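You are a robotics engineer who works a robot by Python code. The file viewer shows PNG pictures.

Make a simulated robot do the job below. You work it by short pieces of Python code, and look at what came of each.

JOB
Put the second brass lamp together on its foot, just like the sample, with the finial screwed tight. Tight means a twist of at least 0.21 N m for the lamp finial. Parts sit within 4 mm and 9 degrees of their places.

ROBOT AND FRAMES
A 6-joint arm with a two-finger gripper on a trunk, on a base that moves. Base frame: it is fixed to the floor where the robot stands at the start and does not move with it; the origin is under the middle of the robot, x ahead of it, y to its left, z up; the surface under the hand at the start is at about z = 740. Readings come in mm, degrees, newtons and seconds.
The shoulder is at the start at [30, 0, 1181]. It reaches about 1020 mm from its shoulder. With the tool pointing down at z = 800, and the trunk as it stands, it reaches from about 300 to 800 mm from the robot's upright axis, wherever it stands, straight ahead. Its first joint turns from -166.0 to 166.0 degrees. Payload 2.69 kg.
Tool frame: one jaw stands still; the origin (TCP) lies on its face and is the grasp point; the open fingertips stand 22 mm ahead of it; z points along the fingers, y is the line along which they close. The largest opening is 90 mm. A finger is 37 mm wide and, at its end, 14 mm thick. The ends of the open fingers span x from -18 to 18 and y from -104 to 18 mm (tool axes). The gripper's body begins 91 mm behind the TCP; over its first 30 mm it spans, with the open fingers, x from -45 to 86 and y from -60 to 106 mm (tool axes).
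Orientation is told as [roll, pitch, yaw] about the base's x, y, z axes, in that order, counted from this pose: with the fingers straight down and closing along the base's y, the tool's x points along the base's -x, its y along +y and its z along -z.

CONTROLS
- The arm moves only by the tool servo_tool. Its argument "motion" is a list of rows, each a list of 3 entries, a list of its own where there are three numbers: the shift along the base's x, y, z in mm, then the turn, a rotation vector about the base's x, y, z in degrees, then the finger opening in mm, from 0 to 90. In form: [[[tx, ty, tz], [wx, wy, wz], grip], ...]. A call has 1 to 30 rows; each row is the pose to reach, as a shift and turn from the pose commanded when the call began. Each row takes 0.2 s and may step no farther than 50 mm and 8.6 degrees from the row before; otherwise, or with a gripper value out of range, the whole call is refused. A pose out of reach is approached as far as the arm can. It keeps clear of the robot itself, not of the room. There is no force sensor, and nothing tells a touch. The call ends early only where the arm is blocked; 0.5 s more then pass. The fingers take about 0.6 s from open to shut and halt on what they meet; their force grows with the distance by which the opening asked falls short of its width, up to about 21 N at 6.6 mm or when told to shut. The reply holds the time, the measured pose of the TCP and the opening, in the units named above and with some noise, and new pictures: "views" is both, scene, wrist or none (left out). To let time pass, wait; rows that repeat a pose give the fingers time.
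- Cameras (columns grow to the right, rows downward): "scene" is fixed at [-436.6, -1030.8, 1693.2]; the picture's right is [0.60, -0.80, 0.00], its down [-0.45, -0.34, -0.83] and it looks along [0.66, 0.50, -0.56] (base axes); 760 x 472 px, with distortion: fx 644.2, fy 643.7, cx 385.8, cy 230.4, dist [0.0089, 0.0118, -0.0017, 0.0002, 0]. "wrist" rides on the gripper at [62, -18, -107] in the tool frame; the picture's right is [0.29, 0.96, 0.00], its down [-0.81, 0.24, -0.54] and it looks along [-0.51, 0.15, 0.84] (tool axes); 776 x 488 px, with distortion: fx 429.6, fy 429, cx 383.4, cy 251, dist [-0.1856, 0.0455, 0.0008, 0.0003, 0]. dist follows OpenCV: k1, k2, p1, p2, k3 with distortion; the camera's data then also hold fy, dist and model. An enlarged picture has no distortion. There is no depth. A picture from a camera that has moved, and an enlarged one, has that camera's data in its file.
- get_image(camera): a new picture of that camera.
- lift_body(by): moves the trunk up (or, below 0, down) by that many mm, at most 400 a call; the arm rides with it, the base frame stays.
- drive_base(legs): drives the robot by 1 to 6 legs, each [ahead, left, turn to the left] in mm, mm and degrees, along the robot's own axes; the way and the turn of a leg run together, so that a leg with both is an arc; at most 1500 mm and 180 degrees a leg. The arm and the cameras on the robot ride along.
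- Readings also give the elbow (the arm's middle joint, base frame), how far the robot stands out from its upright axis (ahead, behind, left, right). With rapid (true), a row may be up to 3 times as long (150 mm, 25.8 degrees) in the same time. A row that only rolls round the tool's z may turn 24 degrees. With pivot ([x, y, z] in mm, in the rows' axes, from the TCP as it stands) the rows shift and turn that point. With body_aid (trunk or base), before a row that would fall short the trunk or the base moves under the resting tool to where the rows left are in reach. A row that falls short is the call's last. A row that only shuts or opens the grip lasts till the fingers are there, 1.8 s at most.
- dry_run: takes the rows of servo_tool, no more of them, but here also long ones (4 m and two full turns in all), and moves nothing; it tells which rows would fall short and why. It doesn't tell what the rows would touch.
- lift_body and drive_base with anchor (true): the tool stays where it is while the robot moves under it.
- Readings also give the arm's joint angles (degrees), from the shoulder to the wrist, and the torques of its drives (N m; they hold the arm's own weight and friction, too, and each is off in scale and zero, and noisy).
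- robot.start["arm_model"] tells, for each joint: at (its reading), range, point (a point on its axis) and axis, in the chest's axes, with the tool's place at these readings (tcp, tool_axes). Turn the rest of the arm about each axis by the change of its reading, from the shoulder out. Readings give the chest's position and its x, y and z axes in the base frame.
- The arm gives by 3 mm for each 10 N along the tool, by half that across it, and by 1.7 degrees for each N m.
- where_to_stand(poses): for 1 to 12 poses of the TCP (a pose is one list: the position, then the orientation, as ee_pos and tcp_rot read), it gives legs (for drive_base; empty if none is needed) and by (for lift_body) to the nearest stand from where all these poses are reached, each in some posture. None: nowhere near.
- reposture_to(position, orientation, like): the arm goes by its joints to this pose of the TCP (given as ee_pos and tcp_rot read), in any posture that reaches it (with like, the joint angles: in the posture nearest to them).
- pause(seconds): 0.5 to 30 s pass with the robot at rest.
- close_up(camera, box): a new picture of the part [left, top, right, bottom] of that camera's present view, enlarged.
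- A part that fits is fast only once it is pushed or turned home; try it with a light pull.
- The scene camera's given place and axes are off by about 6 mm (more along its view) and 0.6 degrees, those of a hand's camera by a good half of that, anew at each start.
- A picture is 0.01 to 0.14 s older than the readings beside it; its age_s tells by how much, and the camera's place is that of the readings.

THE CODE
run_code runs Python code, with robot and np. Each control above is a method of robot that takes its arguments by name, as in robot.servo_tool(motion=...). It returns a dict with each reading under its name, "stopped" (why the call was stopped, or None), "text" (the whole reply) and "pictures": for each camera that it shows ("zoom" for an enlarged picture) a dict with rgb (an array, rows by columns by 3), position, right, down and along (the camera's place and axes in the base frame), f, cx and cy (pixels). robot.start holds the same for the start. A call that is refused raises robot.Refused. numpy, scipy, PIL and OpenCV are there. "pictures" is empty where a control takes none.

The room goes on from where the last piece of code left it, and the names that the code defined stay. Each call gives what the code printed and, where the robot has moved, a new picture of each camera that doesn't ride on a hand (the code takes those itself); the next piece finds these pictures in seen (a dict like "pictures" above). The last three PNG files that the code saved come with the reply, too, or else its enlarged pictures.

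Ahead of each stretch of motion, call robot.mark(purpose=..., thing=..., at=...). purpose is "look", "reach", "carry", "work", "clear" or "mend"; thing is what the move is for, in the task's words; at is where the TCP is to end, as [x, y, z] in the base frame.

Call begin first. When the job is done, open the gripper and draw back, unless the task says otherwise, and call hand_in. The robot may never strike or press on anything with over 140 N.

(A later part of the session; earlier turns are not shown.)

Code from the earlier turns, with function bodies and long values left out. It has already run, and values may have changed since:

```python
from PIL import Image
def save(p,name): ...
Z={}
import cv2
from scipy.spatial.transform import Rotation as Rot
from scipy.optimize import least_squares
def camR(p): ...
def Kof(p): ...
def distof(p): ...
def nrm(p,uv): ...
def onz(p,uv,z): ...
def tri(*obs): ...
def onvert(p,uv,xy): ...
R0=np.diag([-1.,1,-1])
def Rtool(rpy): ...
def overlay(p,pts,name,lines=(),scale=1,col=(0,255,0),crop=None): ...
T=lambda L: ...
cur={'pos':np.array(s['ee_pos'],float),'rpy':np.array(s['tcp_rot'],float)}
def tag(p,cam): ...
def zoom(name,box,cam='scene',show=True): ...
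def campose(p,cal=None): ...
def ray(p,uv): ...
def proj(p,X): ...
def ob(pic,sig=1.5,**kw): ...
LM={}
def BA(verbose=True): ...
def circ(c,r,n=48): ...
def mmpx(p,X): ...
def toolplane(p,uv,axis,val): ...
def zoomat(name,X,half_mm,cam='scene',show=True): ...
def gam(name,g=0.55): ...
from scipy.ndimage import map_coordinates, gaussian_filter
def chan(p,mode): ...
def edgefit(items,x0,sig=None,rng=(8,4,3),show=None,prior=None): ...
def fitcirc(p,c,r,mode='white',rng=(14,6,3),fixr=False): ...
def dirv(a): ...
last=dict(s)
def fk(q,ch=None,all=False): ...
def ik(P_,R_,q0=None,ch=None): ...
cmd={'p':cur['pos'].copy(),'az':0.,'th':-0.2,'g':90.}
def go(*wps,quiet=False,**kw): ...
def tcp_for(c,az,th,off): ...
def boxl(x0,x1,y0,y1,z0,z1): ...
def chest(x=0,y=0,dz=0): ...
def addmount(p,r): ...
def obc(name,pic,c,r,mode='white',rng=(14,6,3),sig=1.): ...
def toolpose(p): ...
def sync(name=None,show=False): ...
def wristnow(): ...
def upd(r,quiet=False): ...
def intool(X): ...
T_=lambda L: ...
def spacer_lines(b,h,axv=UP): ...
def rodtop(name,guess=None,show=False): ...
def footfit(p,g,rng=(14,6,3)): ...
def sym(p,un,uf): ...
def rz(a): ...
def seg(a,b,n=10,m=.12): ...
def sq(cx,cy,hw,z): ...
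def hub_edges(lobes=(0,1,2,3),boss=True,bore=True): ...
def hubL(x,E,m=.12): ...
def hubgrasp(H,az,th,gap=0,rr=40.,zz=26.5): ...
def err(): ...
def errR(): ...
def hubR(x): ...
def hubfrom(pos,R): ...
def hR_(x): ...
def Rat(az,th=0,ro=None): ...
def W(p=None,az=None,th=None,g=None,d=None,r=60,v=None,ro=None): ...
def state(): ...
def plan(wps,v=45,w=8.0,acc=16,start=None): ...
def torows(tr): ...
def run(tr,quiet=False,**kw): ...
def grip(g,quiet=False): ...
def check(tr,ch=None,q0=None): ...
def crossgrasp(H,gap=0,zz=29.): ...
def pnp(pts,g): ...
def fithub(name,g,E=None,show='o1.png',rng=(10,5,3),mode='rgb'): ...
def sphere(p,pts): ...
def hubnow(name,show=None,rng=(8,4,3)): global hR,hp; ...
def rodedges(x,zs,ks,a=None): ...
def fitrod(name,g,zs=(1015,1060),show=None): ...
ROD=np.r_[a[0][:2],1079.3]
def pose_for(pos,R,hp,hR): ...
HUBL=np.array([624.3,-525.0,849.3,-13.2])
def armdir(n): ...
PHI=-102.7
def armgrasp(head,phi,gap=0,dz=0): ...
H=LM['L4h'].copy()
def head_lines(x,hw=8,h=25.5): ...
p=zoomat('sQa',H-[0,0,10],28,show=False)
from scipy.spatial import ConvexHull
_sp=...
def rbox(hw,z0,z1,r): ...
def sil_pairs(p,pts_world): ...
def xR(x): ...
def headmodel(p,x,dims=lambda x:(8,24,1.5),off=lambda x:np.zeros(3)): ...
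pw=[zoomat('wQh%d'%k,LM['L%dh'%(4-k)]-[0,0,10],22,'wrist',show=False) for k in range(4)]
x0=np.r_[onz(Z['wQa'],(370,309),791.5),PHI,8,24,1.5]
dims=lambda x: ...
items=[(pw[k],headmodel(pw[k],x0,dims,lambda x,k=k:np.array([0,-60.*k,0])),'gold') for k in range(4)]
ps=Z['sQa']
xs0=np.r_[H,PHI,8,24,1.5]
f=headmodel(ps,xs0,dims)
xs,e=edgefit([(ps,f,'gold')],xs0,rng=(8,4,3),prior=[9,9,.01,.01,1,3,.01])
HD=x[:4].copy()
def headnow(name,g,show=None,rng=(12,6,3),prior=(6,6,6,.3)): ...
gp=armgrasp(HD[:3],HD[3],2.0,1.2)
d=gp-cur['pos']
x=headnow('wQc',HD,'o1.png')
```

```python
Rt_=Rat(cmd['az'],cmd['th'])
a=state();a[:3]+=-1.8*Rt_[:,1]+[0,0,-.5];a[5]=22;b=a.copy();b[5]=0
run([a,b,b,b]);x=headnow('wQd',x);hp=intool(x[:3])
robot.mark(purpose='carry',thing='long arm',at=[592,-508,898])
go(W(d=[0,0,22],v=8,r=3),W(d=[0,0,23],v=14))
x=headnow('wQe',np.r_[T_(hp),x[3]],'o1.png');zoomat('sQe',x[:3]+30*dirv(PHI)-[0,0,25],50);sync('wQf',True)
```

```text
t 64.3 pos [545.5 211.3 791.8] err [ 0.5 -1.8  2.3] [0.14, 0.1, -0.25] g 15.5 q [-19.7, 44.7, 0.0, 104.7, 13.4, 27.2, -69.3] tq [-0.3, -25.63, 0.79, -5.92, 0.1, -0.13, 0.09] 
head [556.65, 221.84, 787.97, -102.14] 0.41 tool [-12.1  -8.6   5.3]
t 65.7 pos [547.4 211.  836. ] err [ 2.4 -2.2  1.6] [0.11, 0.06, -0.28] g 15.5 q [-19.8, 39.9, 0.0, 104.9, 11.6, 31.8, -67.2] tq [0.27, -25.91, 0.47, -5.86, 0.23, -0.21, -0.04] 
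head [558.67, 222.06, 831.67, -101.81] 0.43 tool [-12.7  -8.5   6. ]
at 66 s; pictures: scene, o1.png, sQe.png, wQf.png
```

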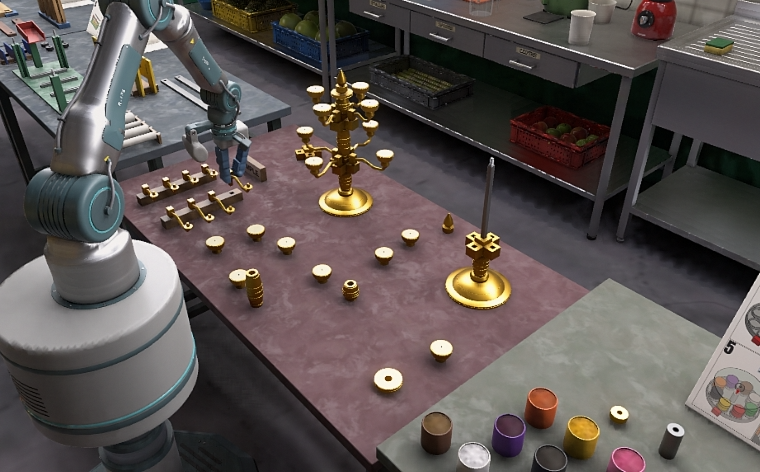

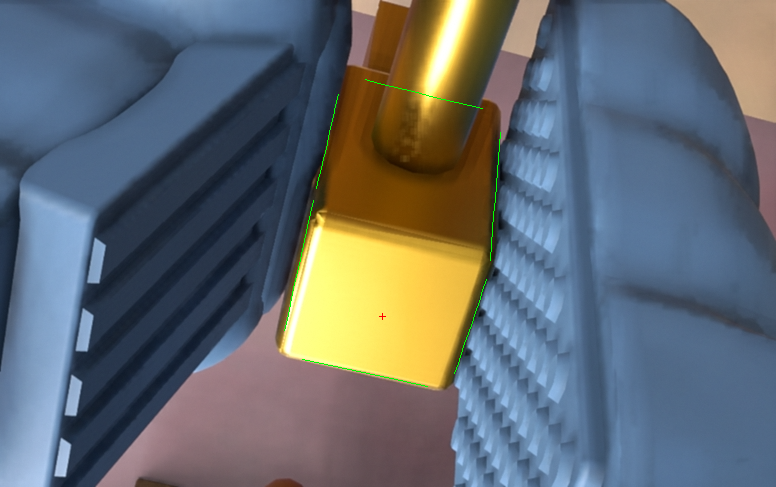

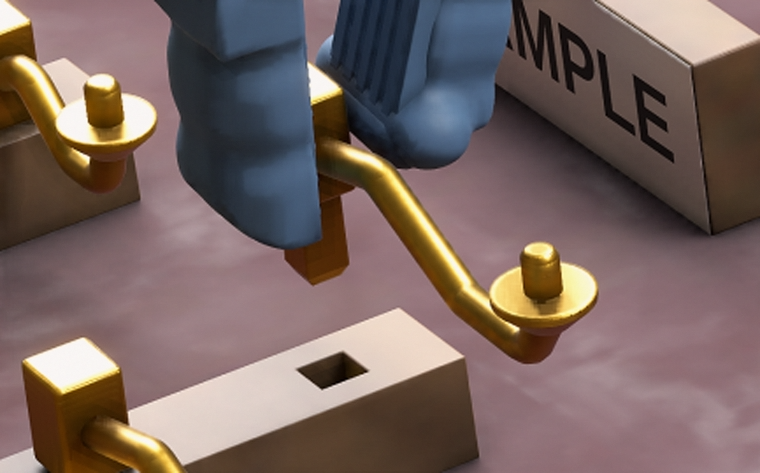

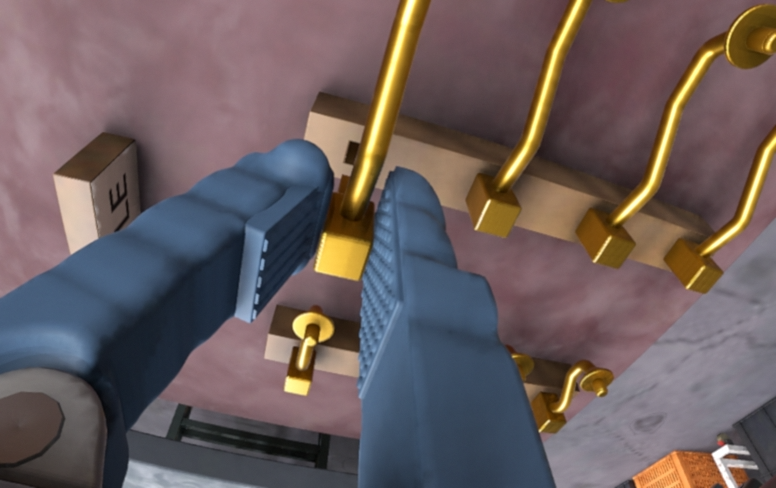

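```python
hp=np.array([-9.6,-9.3,0.1]);hR=Rat(HD[3]+180,7).T@rz(HD[3])
def arm_lines(pos,R,L=100.2,pinz=4.3):
    tr_=lambda a:np.array(a,float)@R.T+pos
    out=[tr_(sq(0,0,8,0)),tr_(sq(0,0,8,-25)),tr_(sq(0,0,5,-41)),tr_(sq(0,0,3.8,-44))]
    out+=[tr_([[sx*5,sy*5,-25],[sx*5,sy*5,-41]]) for sx in(-1,1) for sy in(-1,1)]
    out+=[tr_(circ([L,0,pinz],3)),tr_(circ([L,0,pinz-11],12))]
    return out
pos=T_(hp);R=Rtool(cur['rpy'])@hR
p=zoomat('sQg',pos-[0,0,30],22,show=False);overlay(p,[],'o1.png',arm_lines(pos,R))
overlay(Z['sQe'],[],'o2.png',arm_lines(pos,R))
p=zoomat('wQg',pos-[0,0,22],22,'wrist',show=False);overlay(p,[],'o3.png',arm_lines(pos,R))
```

```text
at 66 s; pictures: o1.png, o2.png, o3.png
```

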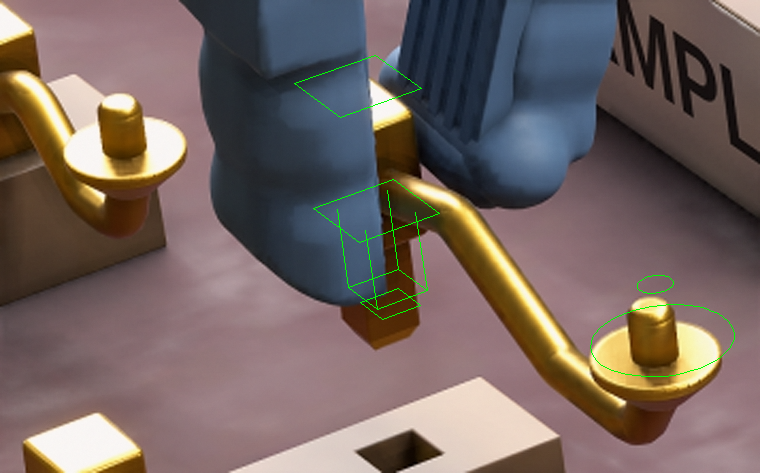

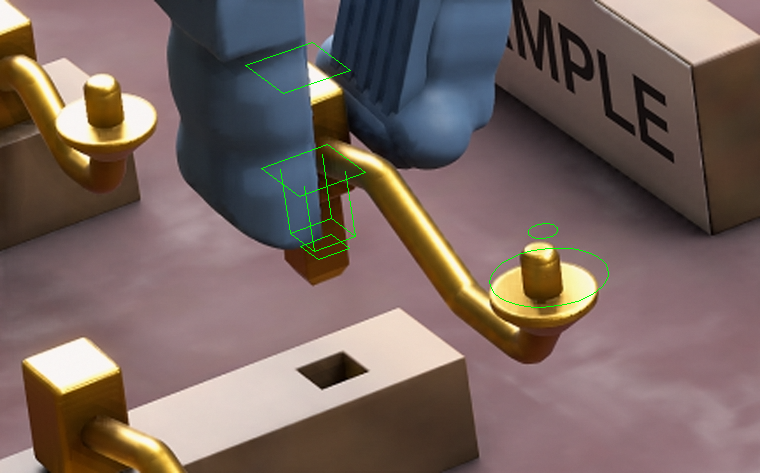

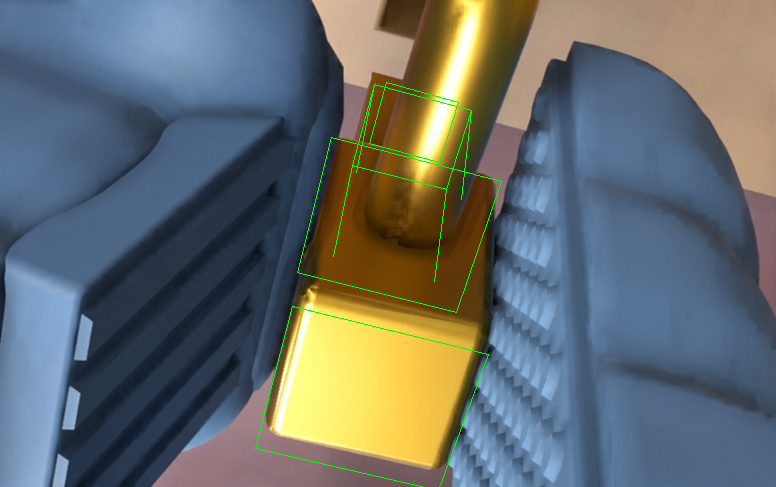

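```python
hp=np.array([-9.3,-9.3,1.5])
def socket(H,phi): return np.array(H[:3])+27.7*dirv(phi)+[0,0,24]
phi=HUBL[3]+180;SK=socket(HUBL,phi)
hov,az,th,ro=pose_for(SK+[0,0,47+9],rz(phi),hp,hR);print(hov,az,th,ro)
tr=plan([W([520,170,905],70,r=50),W([450,-80,945],40,r=200),W(hov+25*dirv(phi)+[0,40,30],az+3,th,ro=ro,r=40),W(hov,az,v=20)]);check(tr)
run(tr);sync('wR',True)
zoomat('sR',SK+[0,0,18],36);zoomat('wRa',SK+[0,0,5],40,'wrist')
```

```text
[ 590.3 -507.5  929.7] -13.2 6.999999999999999 0.0
rows 21 err 0.0 min [-19.5  18.3   0.   51.6   3.9  32.2 -66.3] max [ 43.3  57.9   0.  123.8  11.1  64.5 -31.6] step [5.7 5.1 0.  9.2 0.7 4.1 4.3]
t 70.7 pos [ 587.4 -512.9  929.8] err [-2.9 -5.4  0.1] [-0.2, -0.14, -0.08] g 15.5 q [43.7, 56.7, 0.0, 53.4, 4.1, 63.2, -32.0] tq [-1.72, -32.94, 1.19, -8.75, 0.27, -1.42, 0.07]
at 71 s; pictures: scene, wR.png, sR.png, wRa.png
```

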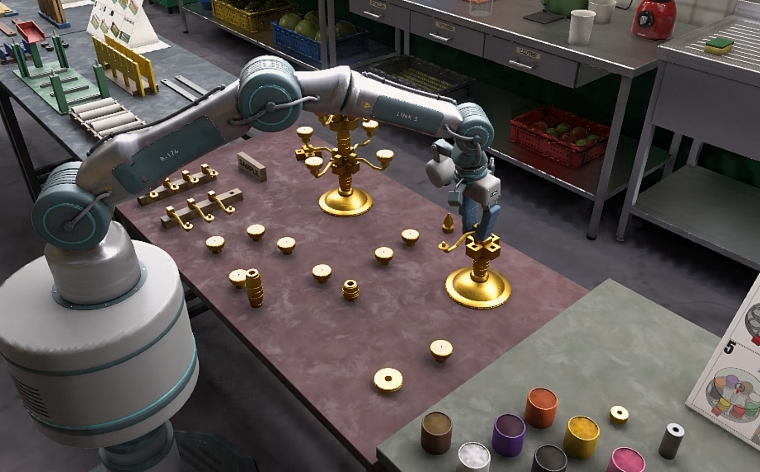

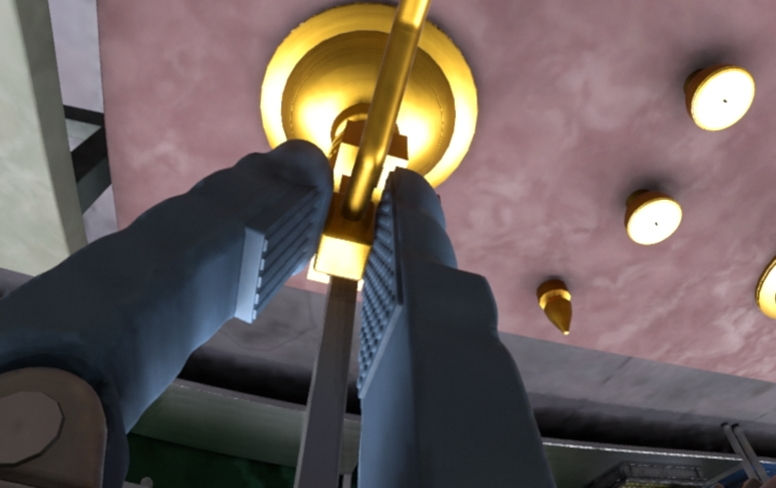

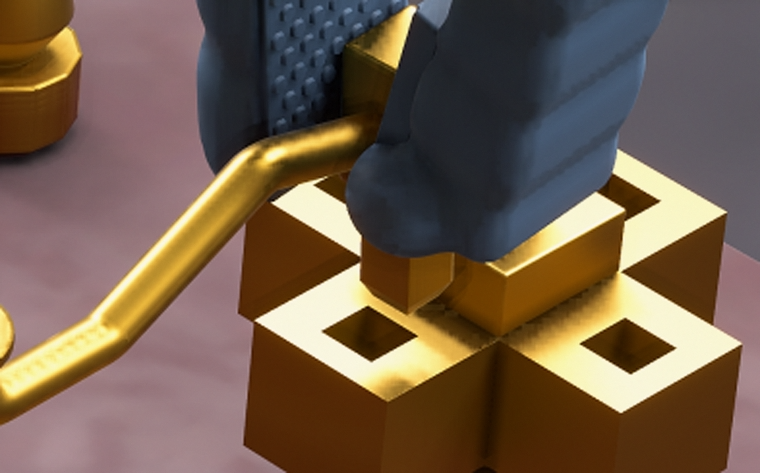

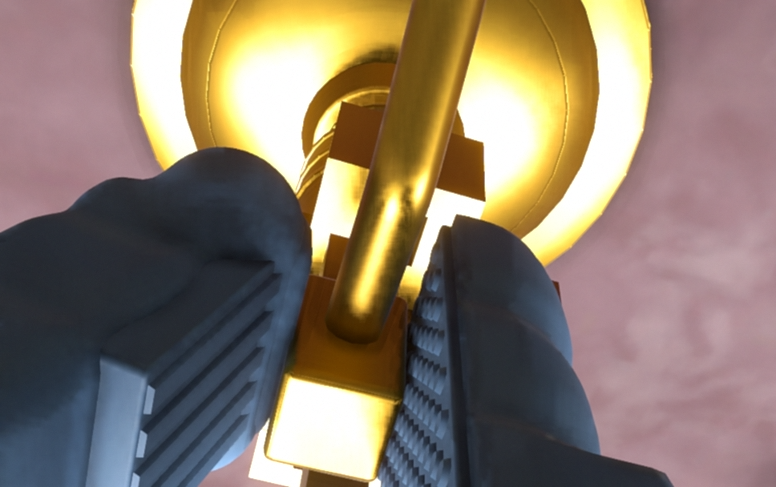

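```python
zoomat('sRb',SK+[0,0,8],17);gam('sRb',.65);zoomat('wRb',SK+[0,0,12],26,'wrist');gam('wRb',.8)
Eh=hub_edges(lobes=(2,3),boss=False,bore=False)
x,e=edgefit([(Z['sR'],lambda x:hubL(x,Eh),'white')],HUBL,rng=(10,5,3),prior=[9,9,.01,9]);print(np.round(x,2).tolist(),e);HUBL=x
overlay(Z['sR'],[],'o1.png',hubL(x,hub_edges(),0)+arm_lines(T_(hp),Rtool(cur['rpy'])@hR))
```

```text
[624.38, -524.84, 849.3, -13.18] 0.7324051398209537
at 71 s; pictures: sRb.png, wRb.png, o1.png
```

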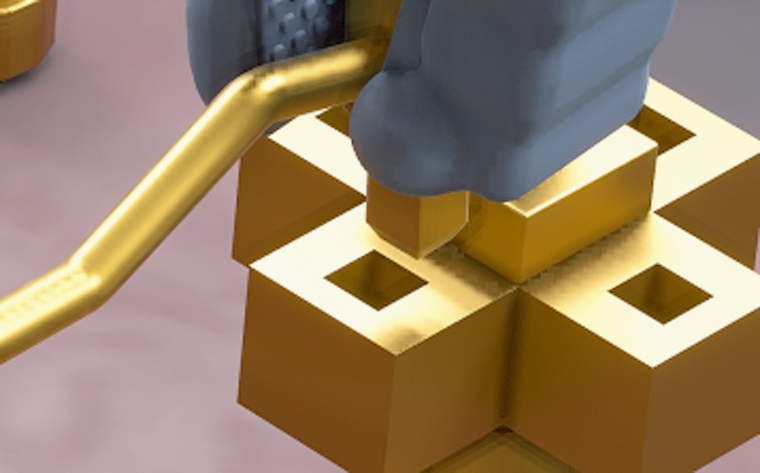

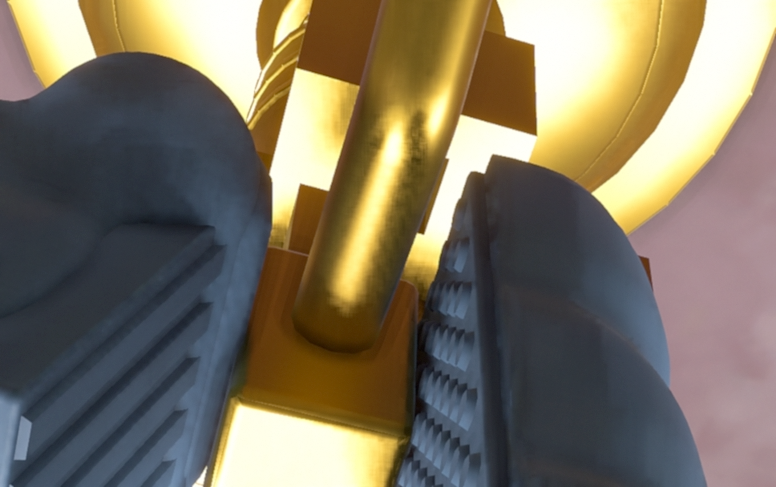

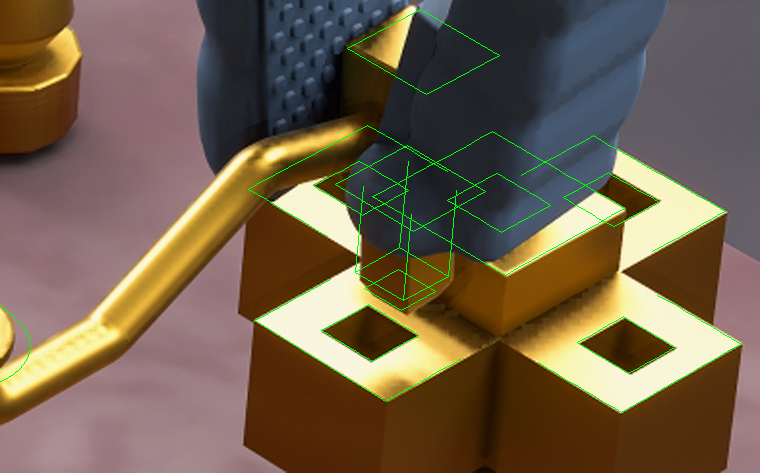

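```python
pos=T_(hp);R=Rtool(cur['rpy'])@hR
p=zoomat('sRc',pos+R@[100,0,-3],17);print(proj(p,[pos+R@[100.2,0,4.3]]))
p=zoomat('sRd',pos+R@[0,0,-8],15);gam('sRd',.55)
p=zoomat('wRd',pos+R@[0,0,-8],20,'wrist');gam('wRd',.7)
# seat of the arms on the rack, for the model
for k,pic,uv in [(2,'sQe',None)]: pass
q=zoomat('sL3',LM['L3p']-[0,0,8],17,show=False);a=fitcirc(q,LM['L3p']-[0,0,10],11,'rgb',rng=(14,6,3));print(a,LM['L3p'],LM['L3h'])
```

```text
[[380.2 191.1]]
(array([474.3, 131.7, 784.4]), np.float64(11.142285073123363), 1.2775068067896678) [474.2 129.9 794.4] [495.7 227.8 790.7]
at 71 s; pictures: sRc.png, sRd.png, wRd.png
```

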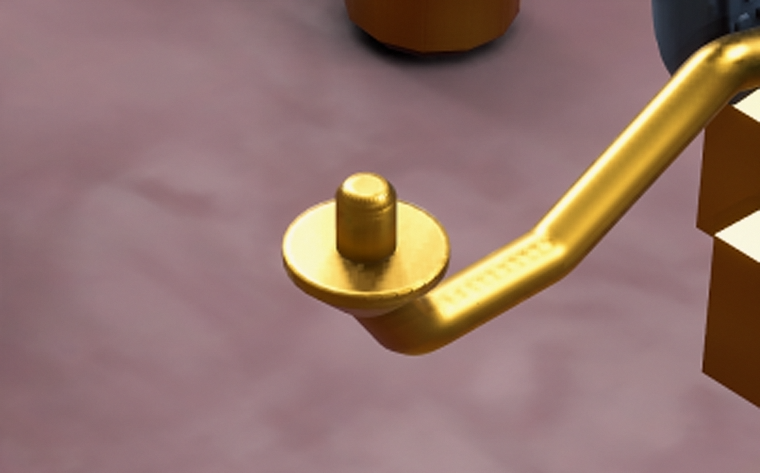

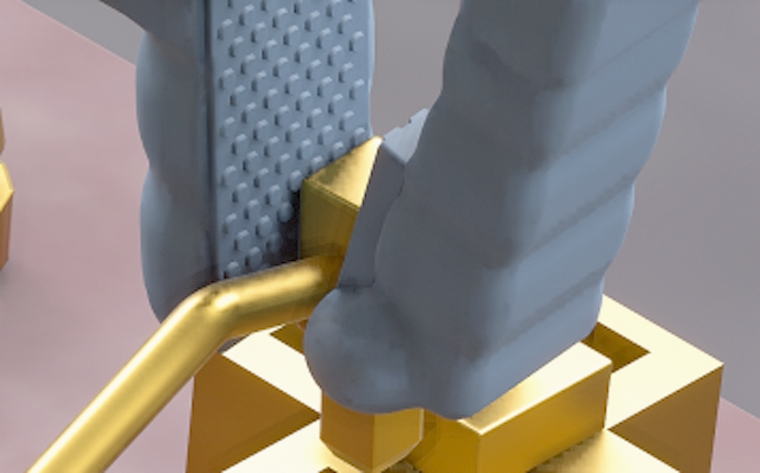

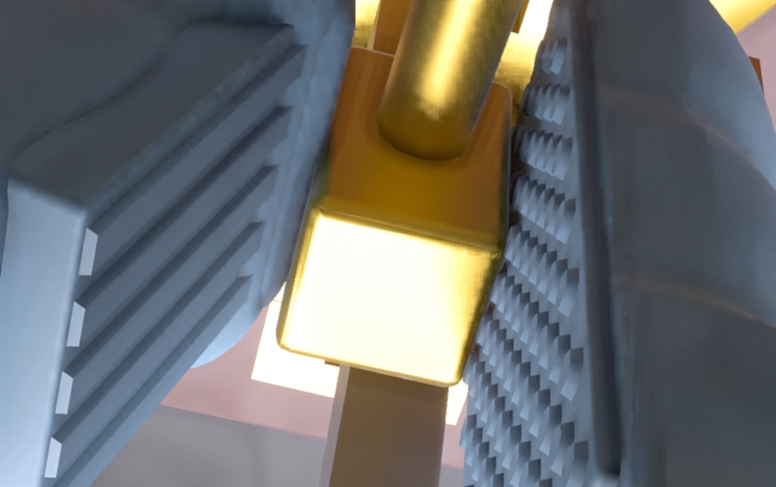

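```python
def hubw(l,H=None): H=HUBL if H is None else H;return np.array(H[:3])+rz(H[3])@np.array(l,float)
hubpts=[('wRb',[-39,-13.75,24],(296,68)),('wRb',[-39,13.75,24],(537,135)),('wRb',[-39,13.75,0],(535,45)),('wRb',[-33,5.27,24],(447,159)),('wRb',[-22.4,5.27,24],(424,234)),('wRd',[39,-13.75,24],(251,378)),('wRd',[39,13.75,24],(455,425)),('wRb',[-13.75,39,0],(650,259))]
so=least_squares(lambda e:np.concatenate([proj(Z[n],hubw(l)+e)[0]-uv for n,l,uv in hubpts]),np.zeros(3));ew=so.x;print('wrist shift',ew,so.fun)
def linedist(p,A,B,uv):
    a,b=proj(p,[A,B]);t=(b-a)/np.linalg.norm(b-a);d=np.array(uv)-a;return t[0]*d[1]-t[1]*d[0]
def res(x):
    R=hubR(x[:6]);zc=x[6];h=x[7];w=lambda l:x[:3]+R@np.array(l,float);r=[]
    for n,l,uv in [('sRc',[100.2,0,4],(365,182)),('sRc',[100.2,0,-6.5],(366,249)),('sRb',[5,-5,-zc],(366,224)),('sRb',[5,5,-zc],(418,252)),('sRb',[-5,5,-zc],(467,222))]: r+=list(proj(Z[n],w(l))[0]-uv)
    r+=list(proj(Z['wRb'],w([5,5,-zc])+ew)[0]-(300,184))
    k=7.56
    for n,A,B,uvs in [('sRd',[k,-k,0],[k,-k,-20],[(303,185),(300,255)]),('sRd',[8,-k,-.44],[-8,-k,-.44],[(312,176),(370,141)]),('sRd',[k,-8,-.44],[k,8,-.44],[(315,185),(355,206)]),
        ('wRd',[-7.7,-8,-.3],[-7.7,8,-.3],[(297,353),(440,385)]),('wRd',[8,8,-1.3],[-8,8,-1.3],[(289,280),(279,330)]),('wRd',[7.7,-8,-h+.3],[7.7,8,-h+.3],[(362,48),(390,54),(498,83)]),('wRd',[8,-8,-1.3],[-8,-8,-1.3],[(497,275),(468,365)]),('wRb',[5,5,-25],[5,5,-40],[(288,247)])]:
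        e=ew if n[0]=='w' else 0;r+=[linedist(Z[n],w(A)+e,w(B)+e,uv) for uv in uvs]
    return np.array(r+[(zc-42)/1,(h-24.5)/.5])
so=least_squares(res,np.r_[pos,phi,0,0,42,24.5]);x=so.x;print(np.round(x,2).tolist());print(so.fun);print(np.sqrt(np.diag(np.linalg.inv(so.jac.T@so.jac)))*2)
R=hubR(x[:6]);tip=x[:3]+R@[0,0,-44.5];print('tip-socket',tip-socket(HUBL,phi),'tilt in arm frame',rz(-phi)@[x[4],x[5],0]);print('in tool',intool(x[:3]+ew),errR())
AX=x
```

```text
wrist shift [-0.9 -0.8 -0.3] [ 2.1 -1.3 -1.4 -0.6 -1.7 -2.1  1.5  0.6 -0.8  1.8  1.7  1.1 -1.1  0.4 -0.8  0.3]
[595.29, -522.84, 929.88, 165.83, -2.04, -0.19, 42.94, 24.89]
[ 1.1  2.2 -1.7  0.9 -2.6 -4.  -2.1 -1.5 -0.9  1.2 -2.8 -5.1  2.6  1.6 -0.6 -4.9  0.  -1.1  2.7  2.4  2.7 -1.1 -0.5  0.8  0.   4.4 -1.   0.8  0.9
  0.8]
[0.2 0.1 0.2 0.2 0.2 0.2 0.2 0.3]
tip-socket [-2.  -5.9 12.1] tilt in arm frame [1.9 0.7 0. ]
in tool [-9.2 -8.9  1.3] [-0.2 -0.1 -0.1]
at 71 s; pictures: none, as the robot has not moved
```

```python
OCC=np.array([(0,265),(150,180),(225,150),(290,132),(325,142),(338,172),(343,172),(392,0),(440,0),(385,178),(398,160),(432,175),(450,210),(464,262),(497,272),(505,335),(558,488),(355,488),(356,290),(310,280),(316,255),(262,300),(255,328),(228,325),(160,375),(110,410),(125,488),(0,488)],np.int32)
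def visible(p,L,occ=None):
    occ=OCC if occ is None else occ;w=p['raw'] if 'raw' in p else cur['w'];q=proj(w,L);z=proj(p,L);H_,W_=p['rgb'].shape[:2]
    return np.array([cv2.pointPolygonTest(occ,(float(a),float(b)),False)<0 for a,b in q])&(z[:,0]>4)&(z[:,0]<W_-5)&(z[:,1]>4)&(z[:,1]<H_-5)
def search(p,Ls,rng_mm,step_px=1.5,cap=12):
    im=[gaussian_filter(p['rgb'][...,c].astype(float),1.5) for c in range(3)];gx=np.stack([np.gradient(c,axis=1) for c in im],-1);gy=np.stack([np.gradient(c,axis=0) for c in im],-1)
    A=[];N=[]
    for L in Ls:
        q=proj(p,L);t=np.gradient(q,axis=0);t/=np.linalg.norm(t,axis=1)[:,None]+1e-9;A.append(q);N.append(np.c_[-t[:,1],t[:,0]])
    q=np.vstack(A);n=np.vstack(N);X=np.vstack(Ls);o,R=campose(p);sc=p['f']/((X-o)@R[:,2]);k=sc.mean();g=np.arange(-rng_mm,rng_mm+1e-6,step_px/k);best=(-1,0,0);H_,W_=gx.shape[:2]
    for a in g:
        u=np.clip(np.round(q[None,:,0]+a*sc[None]),0,W_-1).astype(int)+0*g[:,None].astype(int);v=np.clip(np.round(q[None,:,1]+g[:,None]*sc[None]),0,H_-1).astype(int)
        m=np.minimum(np.linalg.norm(gx[v,u]*n[None,:,0,None]+gy[v,u]*n[None,:,1,None],axis=-1),cap).mean(1);j=m.argmax()
        if m[j]>best[0]: best=(m[j],a,g[j])
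    return R[:,0]*best[1]+R[:,1]*best[2],best[0]
def clip(p,Ls,occ=None):
    out=[]
    for L in Ls:
        v=visible(p,L,occ);i=0
        for part in np.split(np.arange(len(L)),np.where(np.diff(v))[0]+1):
            if v[part[0]] and len(part)>=3: out.append(L[part])
    return out
def lobe_lines(H,phi):
    R=rz(phi);E=[([39,-13.75,24],[39,13.75,24]),([39,-13.75,0],[39,13.75,0]),([39,-13.75,0],[39,-13.75,24]),([39,13.75,0],[39,13.75,24]),([39,13.75,24],[16,13.75,24]),([39,-13.75,24],[16,-13.75,24]),([-39,-13.75,24],[-39,13.75,24]),([-39,13.75,24],[-26,13.75,24]),([-39,-13.75,24],[-26,-13.75,24]),([33,-5.27,24],[22.4,-5.27,24])]
    return [seg(a,b,24,.04)@R.T+H[:3] for a,b in E]
def wristhub(name,H,phi,show='o1.png',rng=5,zprior=1.0):
    p=zoomat(name,socket(H,phi)-8*dirv(phi),42,'wrist',show=False);Ls=lobe_lines(H,phi);e,sc=search(p,clip(p,Ls),rng)
    Lc=[L-e for L in clip(p,[L+e for L in Ls])];c=np.array(H[:3])
    f=lambda x:[(L-c)@rz(x[3]).T+c+x[:3] for L in Lc]
    x,r=edgefit([(p,f,'rgb')],np.r_[e,0],rng=(4,3),prior=[2,2,zprior*.3,.3])
    if show: overlay(p,[],show,f(x)+arm_lines(T_(hp),Rtool(cur['rpy'])@hR)[:8])
    print('wrist hub shift',np.round(x,2).tolist(),round(r,2),round(sc,1));return x
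def arm_lines(pos,R,L=100.2,pinz=4.):
    tr_=lambda a:np.array(a,float)@R.T+pos
    out=[tr_(sq(0,0,8,0)),tr_(sq(0,0,8,-25)),tr_(sq(0,0,5,-42.9)),tr_(sq(0,0,3.8,-45))]
    out+=[tr_([[sx*5,sy*5,-25],[sx*5,sy*5,-42.9]]) for sx in(-1,1) for sy in(-1,1)]
    out+=[tr_(circ([L,0,pinz],2.5)),tr_(circ([L,0,pinz-10.5],11))]
    return out
def rel(delta,dR=np.eye(3),about=None,**kw):
    """waypoint that shifts the point `about` (tool axes) by delta and turns the tool by dR"""
    Rc=Rat(cmd['az'],cmd['th']);Rn=dR@Rc;a=Rot.from_matrix(Rn@R0).as_euler('ZXY',degrees=True);az=cmd['az']+(a[0]-cmd['az']+180)%360-180
    ab=np.zeros(3) if about is None else np.array(about)
    return W(cmd['p']+delta+Rc@ab-Rn@ab,az,-a[2],ro=a[1],**kw)
hp=intool(AX[:3]+ew);hR=Rtool(cur['rpy']).T@hubR(AX[:6]);tipt=hp+hR@[0,0,-45];HR0=hR.copy();HP0=hp.copy()
print(wristhub('wRe',HUBL,phi,None))
d=socket(HUBL,phi)+[0,0,4]-(AX[:3]+hubR(AX[:6])@[0,0,-45])
go(rel(d,rz(phi)@hubR(AX[:6]).T,tipt),v=5,w=2)
ex=wristhub('wRf',HUBL,phi);print('tip-socket',T_(tipt)-ex[:3]-socket(HUBL,phi))
p=zoomat('sRf',socket(HUBL,phi)+[0,0,5],17,show=False);gam('sRf',.65);Z['sRf']['rgb']=np.array(Image.open('sRf.png'));overlay(p,[],'o2.png',arm_lines(T_(hp)-ex[:3],Rtool(cur['rpy'])@hR)[2:4])
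```

```text
wrist hub shift [-1.75, -0.94, 1.64, -0.06] 0.25 10.9
[-1.8 -0.9  1.6 -0.1]
t 71.5 pos [ 588.2 -508.7  925.7] err [-4.  -5.5  3.3] [-0.55, -1.68, -0.38] g 15.5 q [44.0, 57.5, 0.0, 52.9, 6.3, 63.7, -33.9] tq [-4.56, -30.94, 1.16, -9.18, 0.59, -0.21, 0.05] 
wrist hub shift [-1.68, -0.16, 1.07, -0.05] 0.43 9.5
tip-socket [ 0.8 -1.   6.1]
at 72 s; pictures: scene, o1.png, sRf.png, o2.png
```

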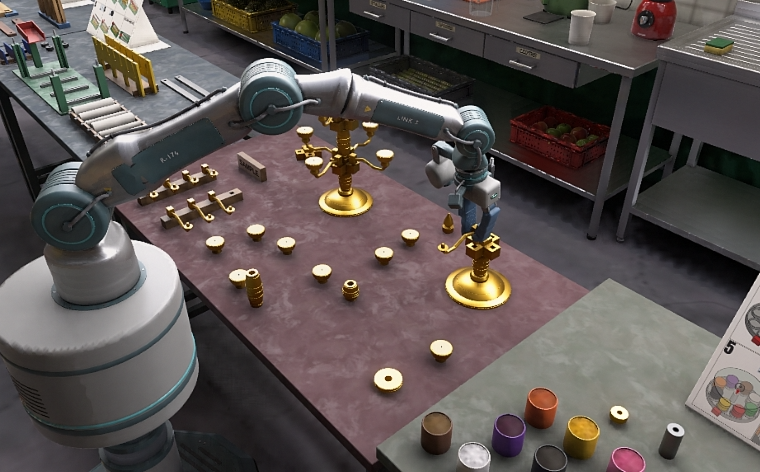

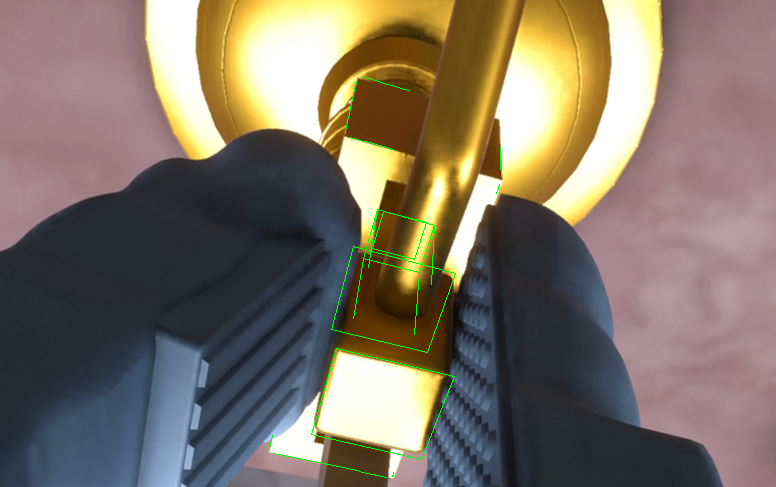

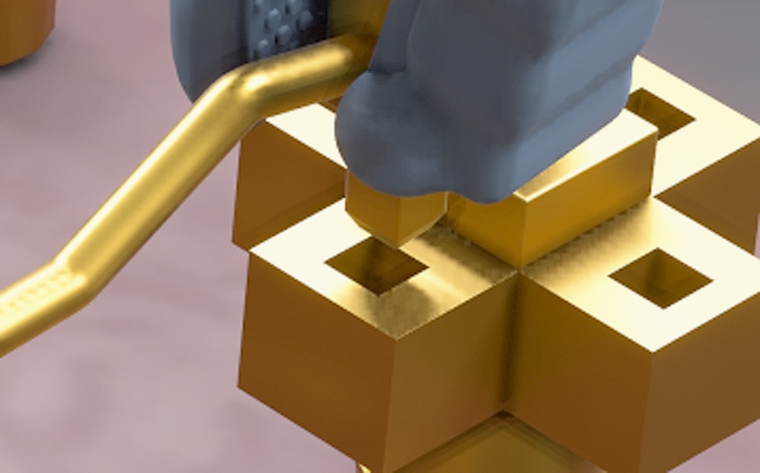

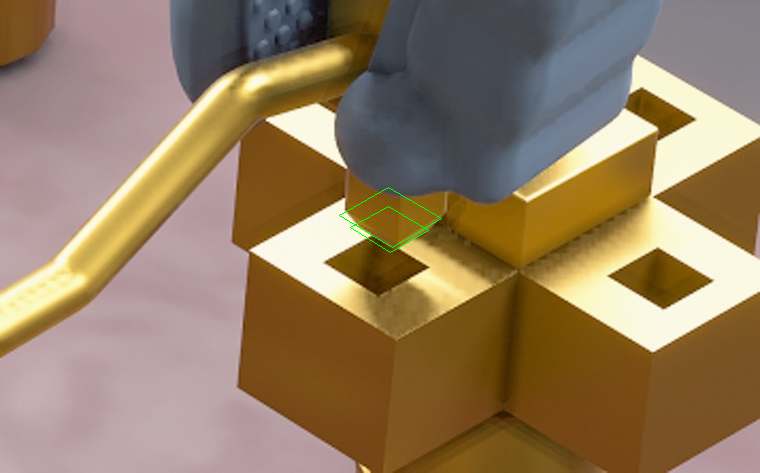

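```python
p=zoomat('sRg',[610,-520,1040],85,show=False);overlay(p,[ROD],'o1.png',rodedges([624.1,-524.6,-13,10],(900,1063),(0,1,2,3)))
p=zoomat('sRh',HUBL[:3]+[0,0,24],40,show=False);x,e=edgefit([(p,lambda x:hubL(x,Eh),'white')],HUBL,rng=(10,5,3),prior=[9,9,.01,9]);print(np.round(x,2).tolist(),e)
for z in (960,1000,1020,1040,1060,1079): print(z,intool([624.1,-524.6,z]))
print(last['text'])
```

```text
[624.56, -524.83, 849.3, -13.2] 0.708430561434984
960 [-43.   -6.6 -28.7]
1000 [-48.6  -5.4 -68.3]
1020 [-51.4  -4.8 -88.1]
1040 [ -54.3   -4.2 -107.9]
1060 [ -57.1   -3.5 -127.7]
1079 [ -59.7   -2.9 -146.5]
time_s: 71.5
ee_pos: [589.2, -507.8, 925.0]
tcp_rot: [1.9, -8.0, -12.9]
gripper_width: 15.5
joint angles: [44.0, 57.5, 0.0, 52.9, 6.3, 63.7, -33.9]
joint torques: [-4.56, -30.94, 1.16, -9.18, 0.59, -0.21, 0.05]
elbow: [292.7, -252.0, 1258.1]
joints allow a turn about the tool's z of: [200.0, -140.0]
trunk travel left (down, up): [-140.0, 400.0]
robot x, y, heading: [-0.1, -0.8, 0.1]
stands out: [650.0, 270.0, 270.0, 572.0]
chest position: [2.2, -1.2, 1070.6]
chest axes: [[1.0, -0.0003, -0.0017], [0.0003, 1.0, 0.0023], [0.0017, -0.0023, 1.0]]
at 72 s; pictures: o1.png
```

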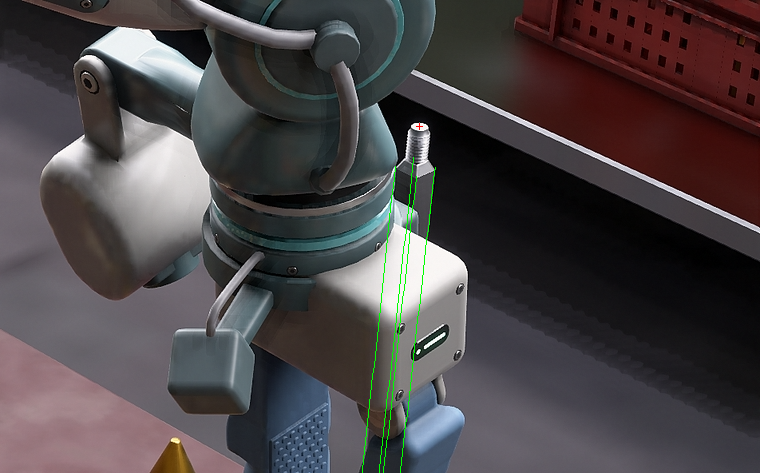

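```python
for pic,uvs in [('sFb',[(345,2),(376,14),(387,66)]),('sP4',[(312,58),(335,68),(352,106)]),('sI',[(322,2),(334,38)]),('sRg',[(402,203),(418,215)])]:
    for uv in uvs: print(pic,uv,[toolplane(Z[pic],uv,0,xx) for xx in(-45,-55)])
Image.fromarray(Z['sP4']['rgb']).crop((230,10,430,170)).resize((800,640),Image.BICUBIC).save('o1.png')
Image.fromarray(Z['sRg']['rgb']).crop((330,130,480,290)).resize((600,640),Image.BICUBIC).save('o2.png')
```

```text
sFb (345, 2) [array([ -45. ,   -7.4, -118.2]), array([ -55. ,    7. , -105.2])]
sFb (376, 14) [array([ -45. ,  -16.5, -118.5]), array([ -55. ,   -2.2, -105.5])]
sFb (387, 66) [array([ -45. ,  -15.2, -104.8]), array([-55. ,  -0.9, -91.5])]
sP4 (312, 58) [array([ -45. ,    2.3, -114.7]), array([-55. ,  19.9, -91.8])]
sP4 (335, 68) [array([ -45. ,  -12.1, -115.6]), array([-55. ,   5.1, -92.7])]
sP4 (352, 106) [array([-45. , -10.5, -84.6]), array([-55. ,   6.8, -60.9])]
sI (322, 2) [array([ -45. ,  -13.7, -114.7]), array([ -55. ,   -3.2, -100.7])]
sI (334, 38) [array([ -45. ,  -14.7, -104.8]), array([-55. ,  -4.2, -90.7])]
sRg (402, 203) [array([ -45. ,   -8.6, -124.1]), array([ -55. ,    0. , -114.5])]
sRg (418, 215) [array([ -45. ,  -16.2, -122.6]), array([ -55. ,   -7.6, -112.9])]
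at 72 s; pictures: o1.png, o2.png
```

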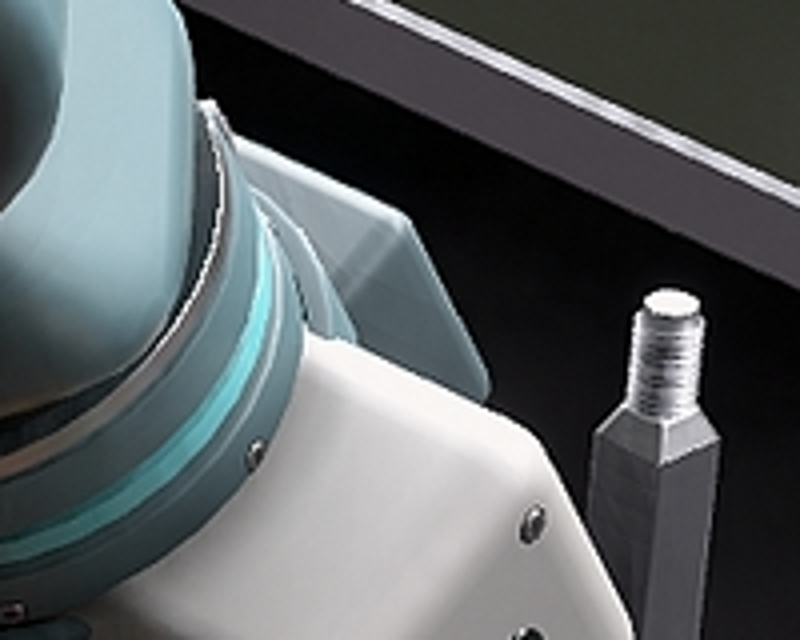

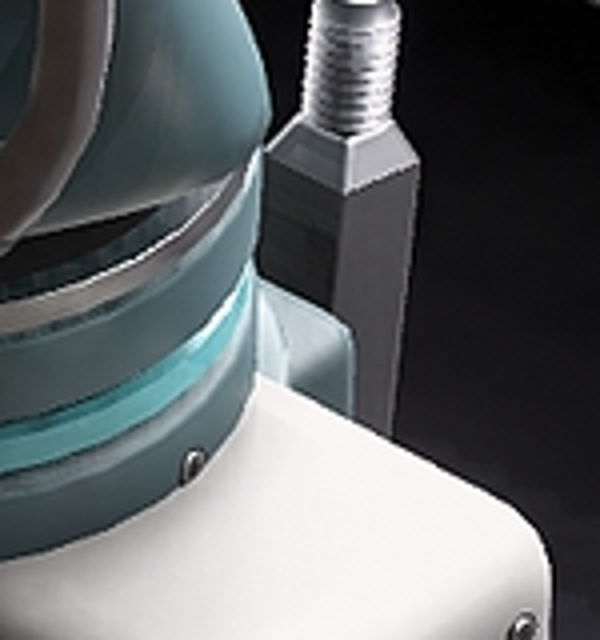

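```python
Rdes=rz(phi)@Rot.from_euler('y',2.2,degrees=True).as_matrix()
tp,az,th,ro=pose_for(socket(HUBL,phi)+[0,0,6]+Rdes@[0,0,45],Rdes,hp,hR);print(tp,az,th,ro,cmd)
robot.mark(purpose='mend',thing='long arm',at=tp.tolist())
go(W(tp-[0,-1.2,1.3],az,th,ro=ro),v=4,w=1.5)
def look(n,phi,H=None,L=100.2):
    H=HUBL if H is None else H
    ex=wristhub('w'+n,H,phi);Rw=Rtool(cur['rpy'])@hR;d=T_(tipt)-ex[:3]-socket(H,phi)
    print('tip-socket',d,'radial/tangential',(rz(-phi)@d),'arm turn',Rot.from_matrix(rz(-phi)@Rw).as_rotvec(degrees=True),'rod in tool',intool([*ROD[:2],cur['pos'][2]+96]+ex[:3]))
    p=zoomat('s'+n,socket(H,phi)+[0,0,5],17,show=False);p['rgb']=((p['rgb']/255.)**.65*255).astype(np.uint8);overlay(p,[],'o2.png',arm_lines(T_(hp)-ex[:3],Rw,L)[2:4]+[np.array(sq(27.7,0,5.27,24))@rz(phi).T+H[:3]])
    return d
d=look('Ri',phi)
```

```text
[ 588.6 -507.5  924.5] -12.244730115450754 8.726468065519708 1.739438558307862 {'p': array([ 592.2, -503.3,  922.5]), 'az': np.float64(-12.238491871662518), 'th': np.float64(6.349252853863325), 'g': np.float64(0.0), 'ro': np.float64(1.9414857142590738)}
t 73.3 pos [ 585.6 -510.7  925.6] err [-3.  -4.4  2.5] [0.05, 0.02, -0.04] g 15.5 q [44.4, 56.2, 0.0, 55.3, 7.0, 61.8, -34.9] tq [-0.58, -33.87, 0.93, -8.78, 0.27, -0.39, 0.07] 
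wrist hub shift [-1.7, -1.55, 0.91, -0.08] 0.37 9.7
tip-socket [-1.3 -1.6  6.3] radial/tangential [0.9 1.8 6.3] arm turn [-0.   2.2 -0. ] rod in tool [-53.5  -4.2 -90. ]
at 73 s; pictures: scene, o1.png, o2.png
```

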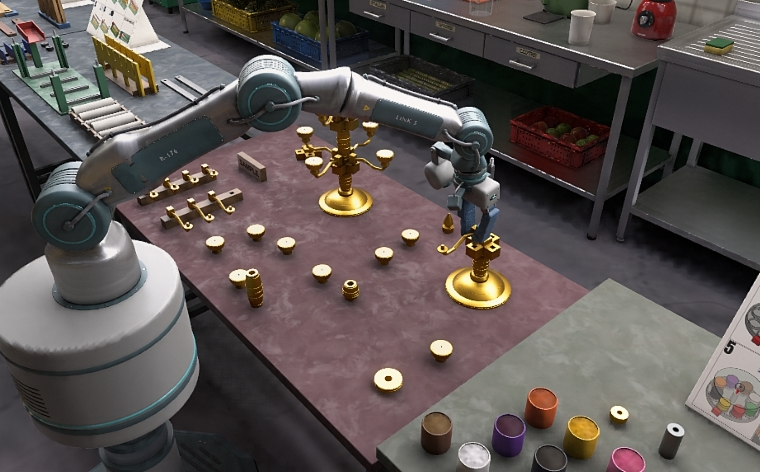

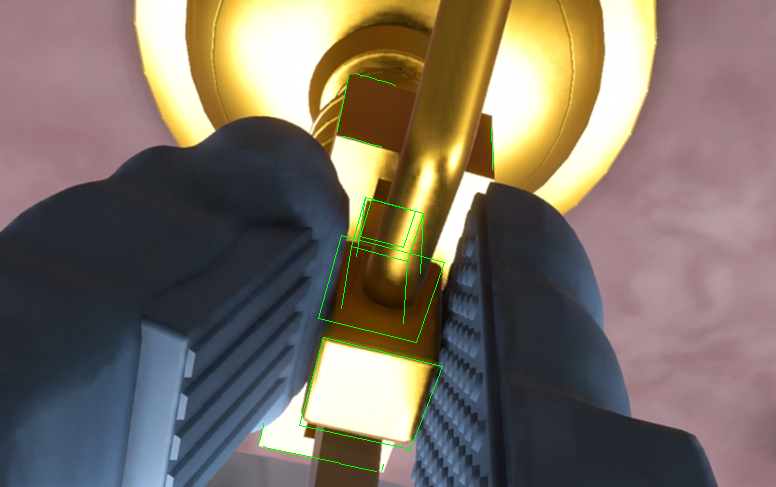

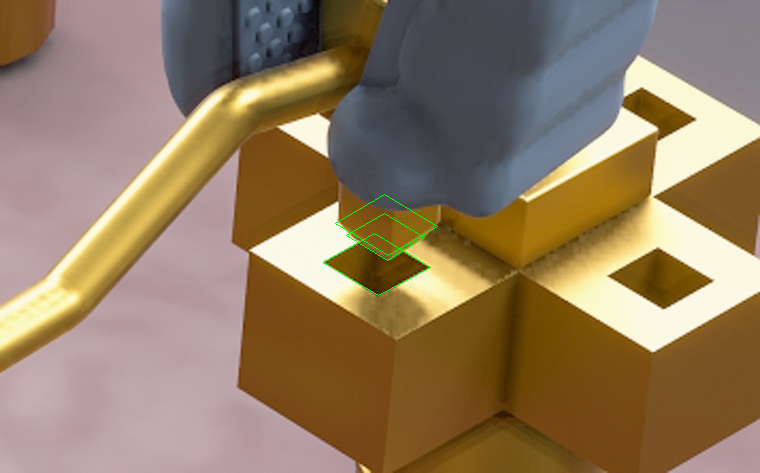

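```python
robot.mark(purpose='carry',thing='long arm',at=(cmd['p']+[0,0,-27]).tolist())
go(rel([1.1,1.95,-3.8]),v=4);d=look('Rj',phi)
```

```text
t 74.1 pos [ 588.4 -506.7  921.3] err [-1.2 -2.3  1.9] [-0.09, -0.08, -0.11] g 15.5 q [44.1, 56.4, 0.0, 55.7, 7.0, 61.2, -34.7] tq [-0.86, -33.95, 1.17, -8.66, 0.17, -0.42, 0.16] 
wrist hub shift [-0.91, -0.18, 0.27, 0.14] 0.37 9.6
tip-socket [0.8 0.9 2.6] radial/tangential [-0.6 -1.1  2.6] arm turn [ 0.1  2.3 -0.1] rod in tool [-52.1  -7.4 -89.6]
at 74 s; pictures: scene, o1.png, o2.png
```

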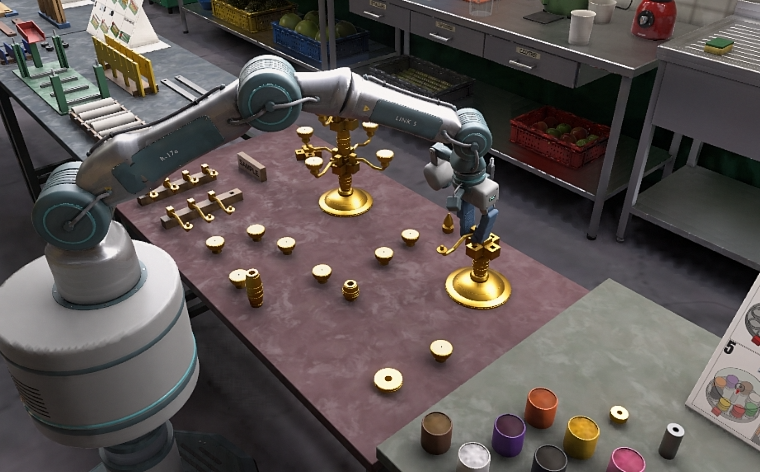

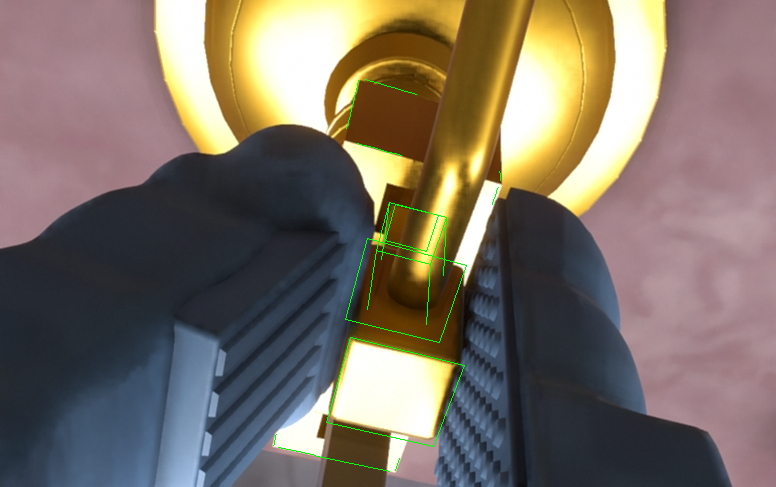

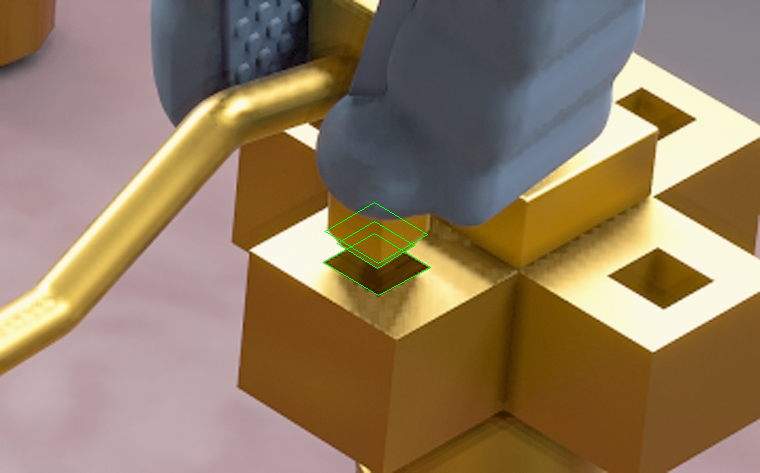

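```python
go(W(d=[-.5,-.5,-4],r=1),W(d=[0,0,-9]),v=3.5);d=look('Rk',phi)
```

```text
t 75.2 pos [ 587.4 -507.7  919.5] err [-1.7 -2.9 13.2] [-0.18, -0.49, -0.04] g 15.5 q [44.2, 56.8, 0.0, 55.5, 7.2, 60.7, -35.0] tq [1.23, -18.86, 1.05, -3.87, -0.61, -0.93, 0.09] 
wrist hub shift [-2.99, -1.24, 2.47, 0.01] 0.43 8.9
tip-socket [ 2.2  0.8 -1.3] radial/tangential [-2.  -1.3 -1.3] arm turn [ 0.1  2.7 -0. ] rod in tool [-52.1  -7.6 -91.5]
at 75 s; pictures: scene, o1.png, o2.png
```

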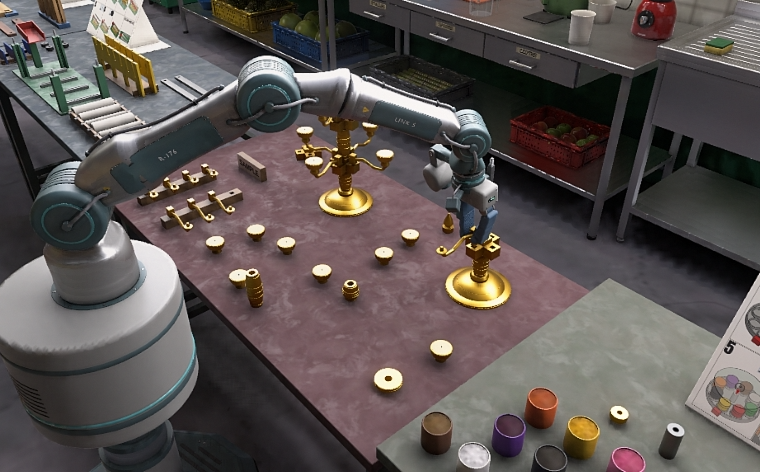

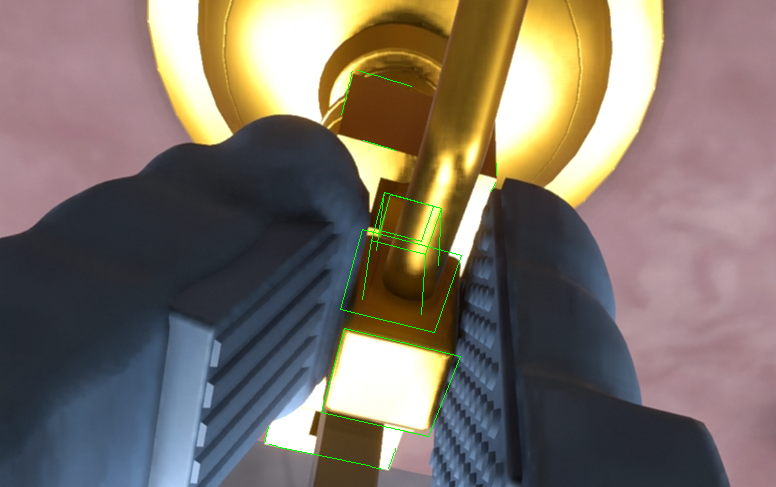

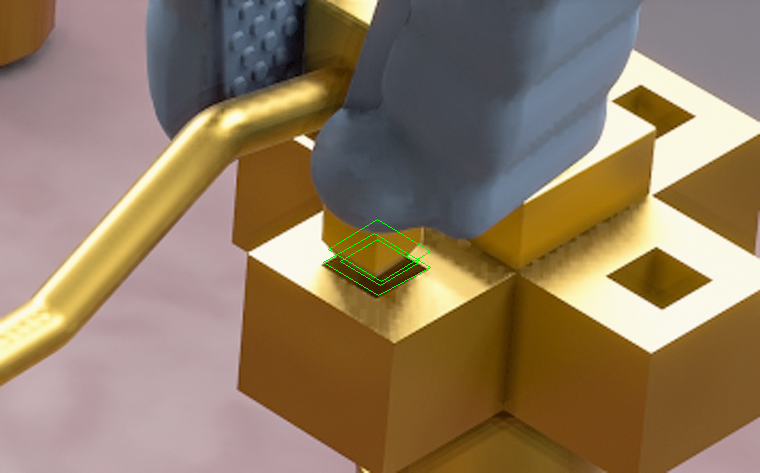

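```python
p=zoomat('sRl',socket(HUBL,phi)+[0,0,2],9,show=False);Image.fromarray(((p['rgb']/255.)**.55*255).astype(np.uint8)).crop((230,130,530,330)).resize((900,600),Image.BICUBIC).save('o1.png')
p=zoomat('wRl',socket(HUBL,phi)+[0,0,2],14,'wrist',show=False);Image.fromarray(((p['rgb']/255.)**.55*255).astype(np.uint8)).save('o2.png')
print(mmpx(Z['sRl'],SK),mmpx(Z['wRl'],SK))
```

```text
0.1400953810977298 0.05936889817390752
at 75 s; pictures: o1.png, o2.png
```

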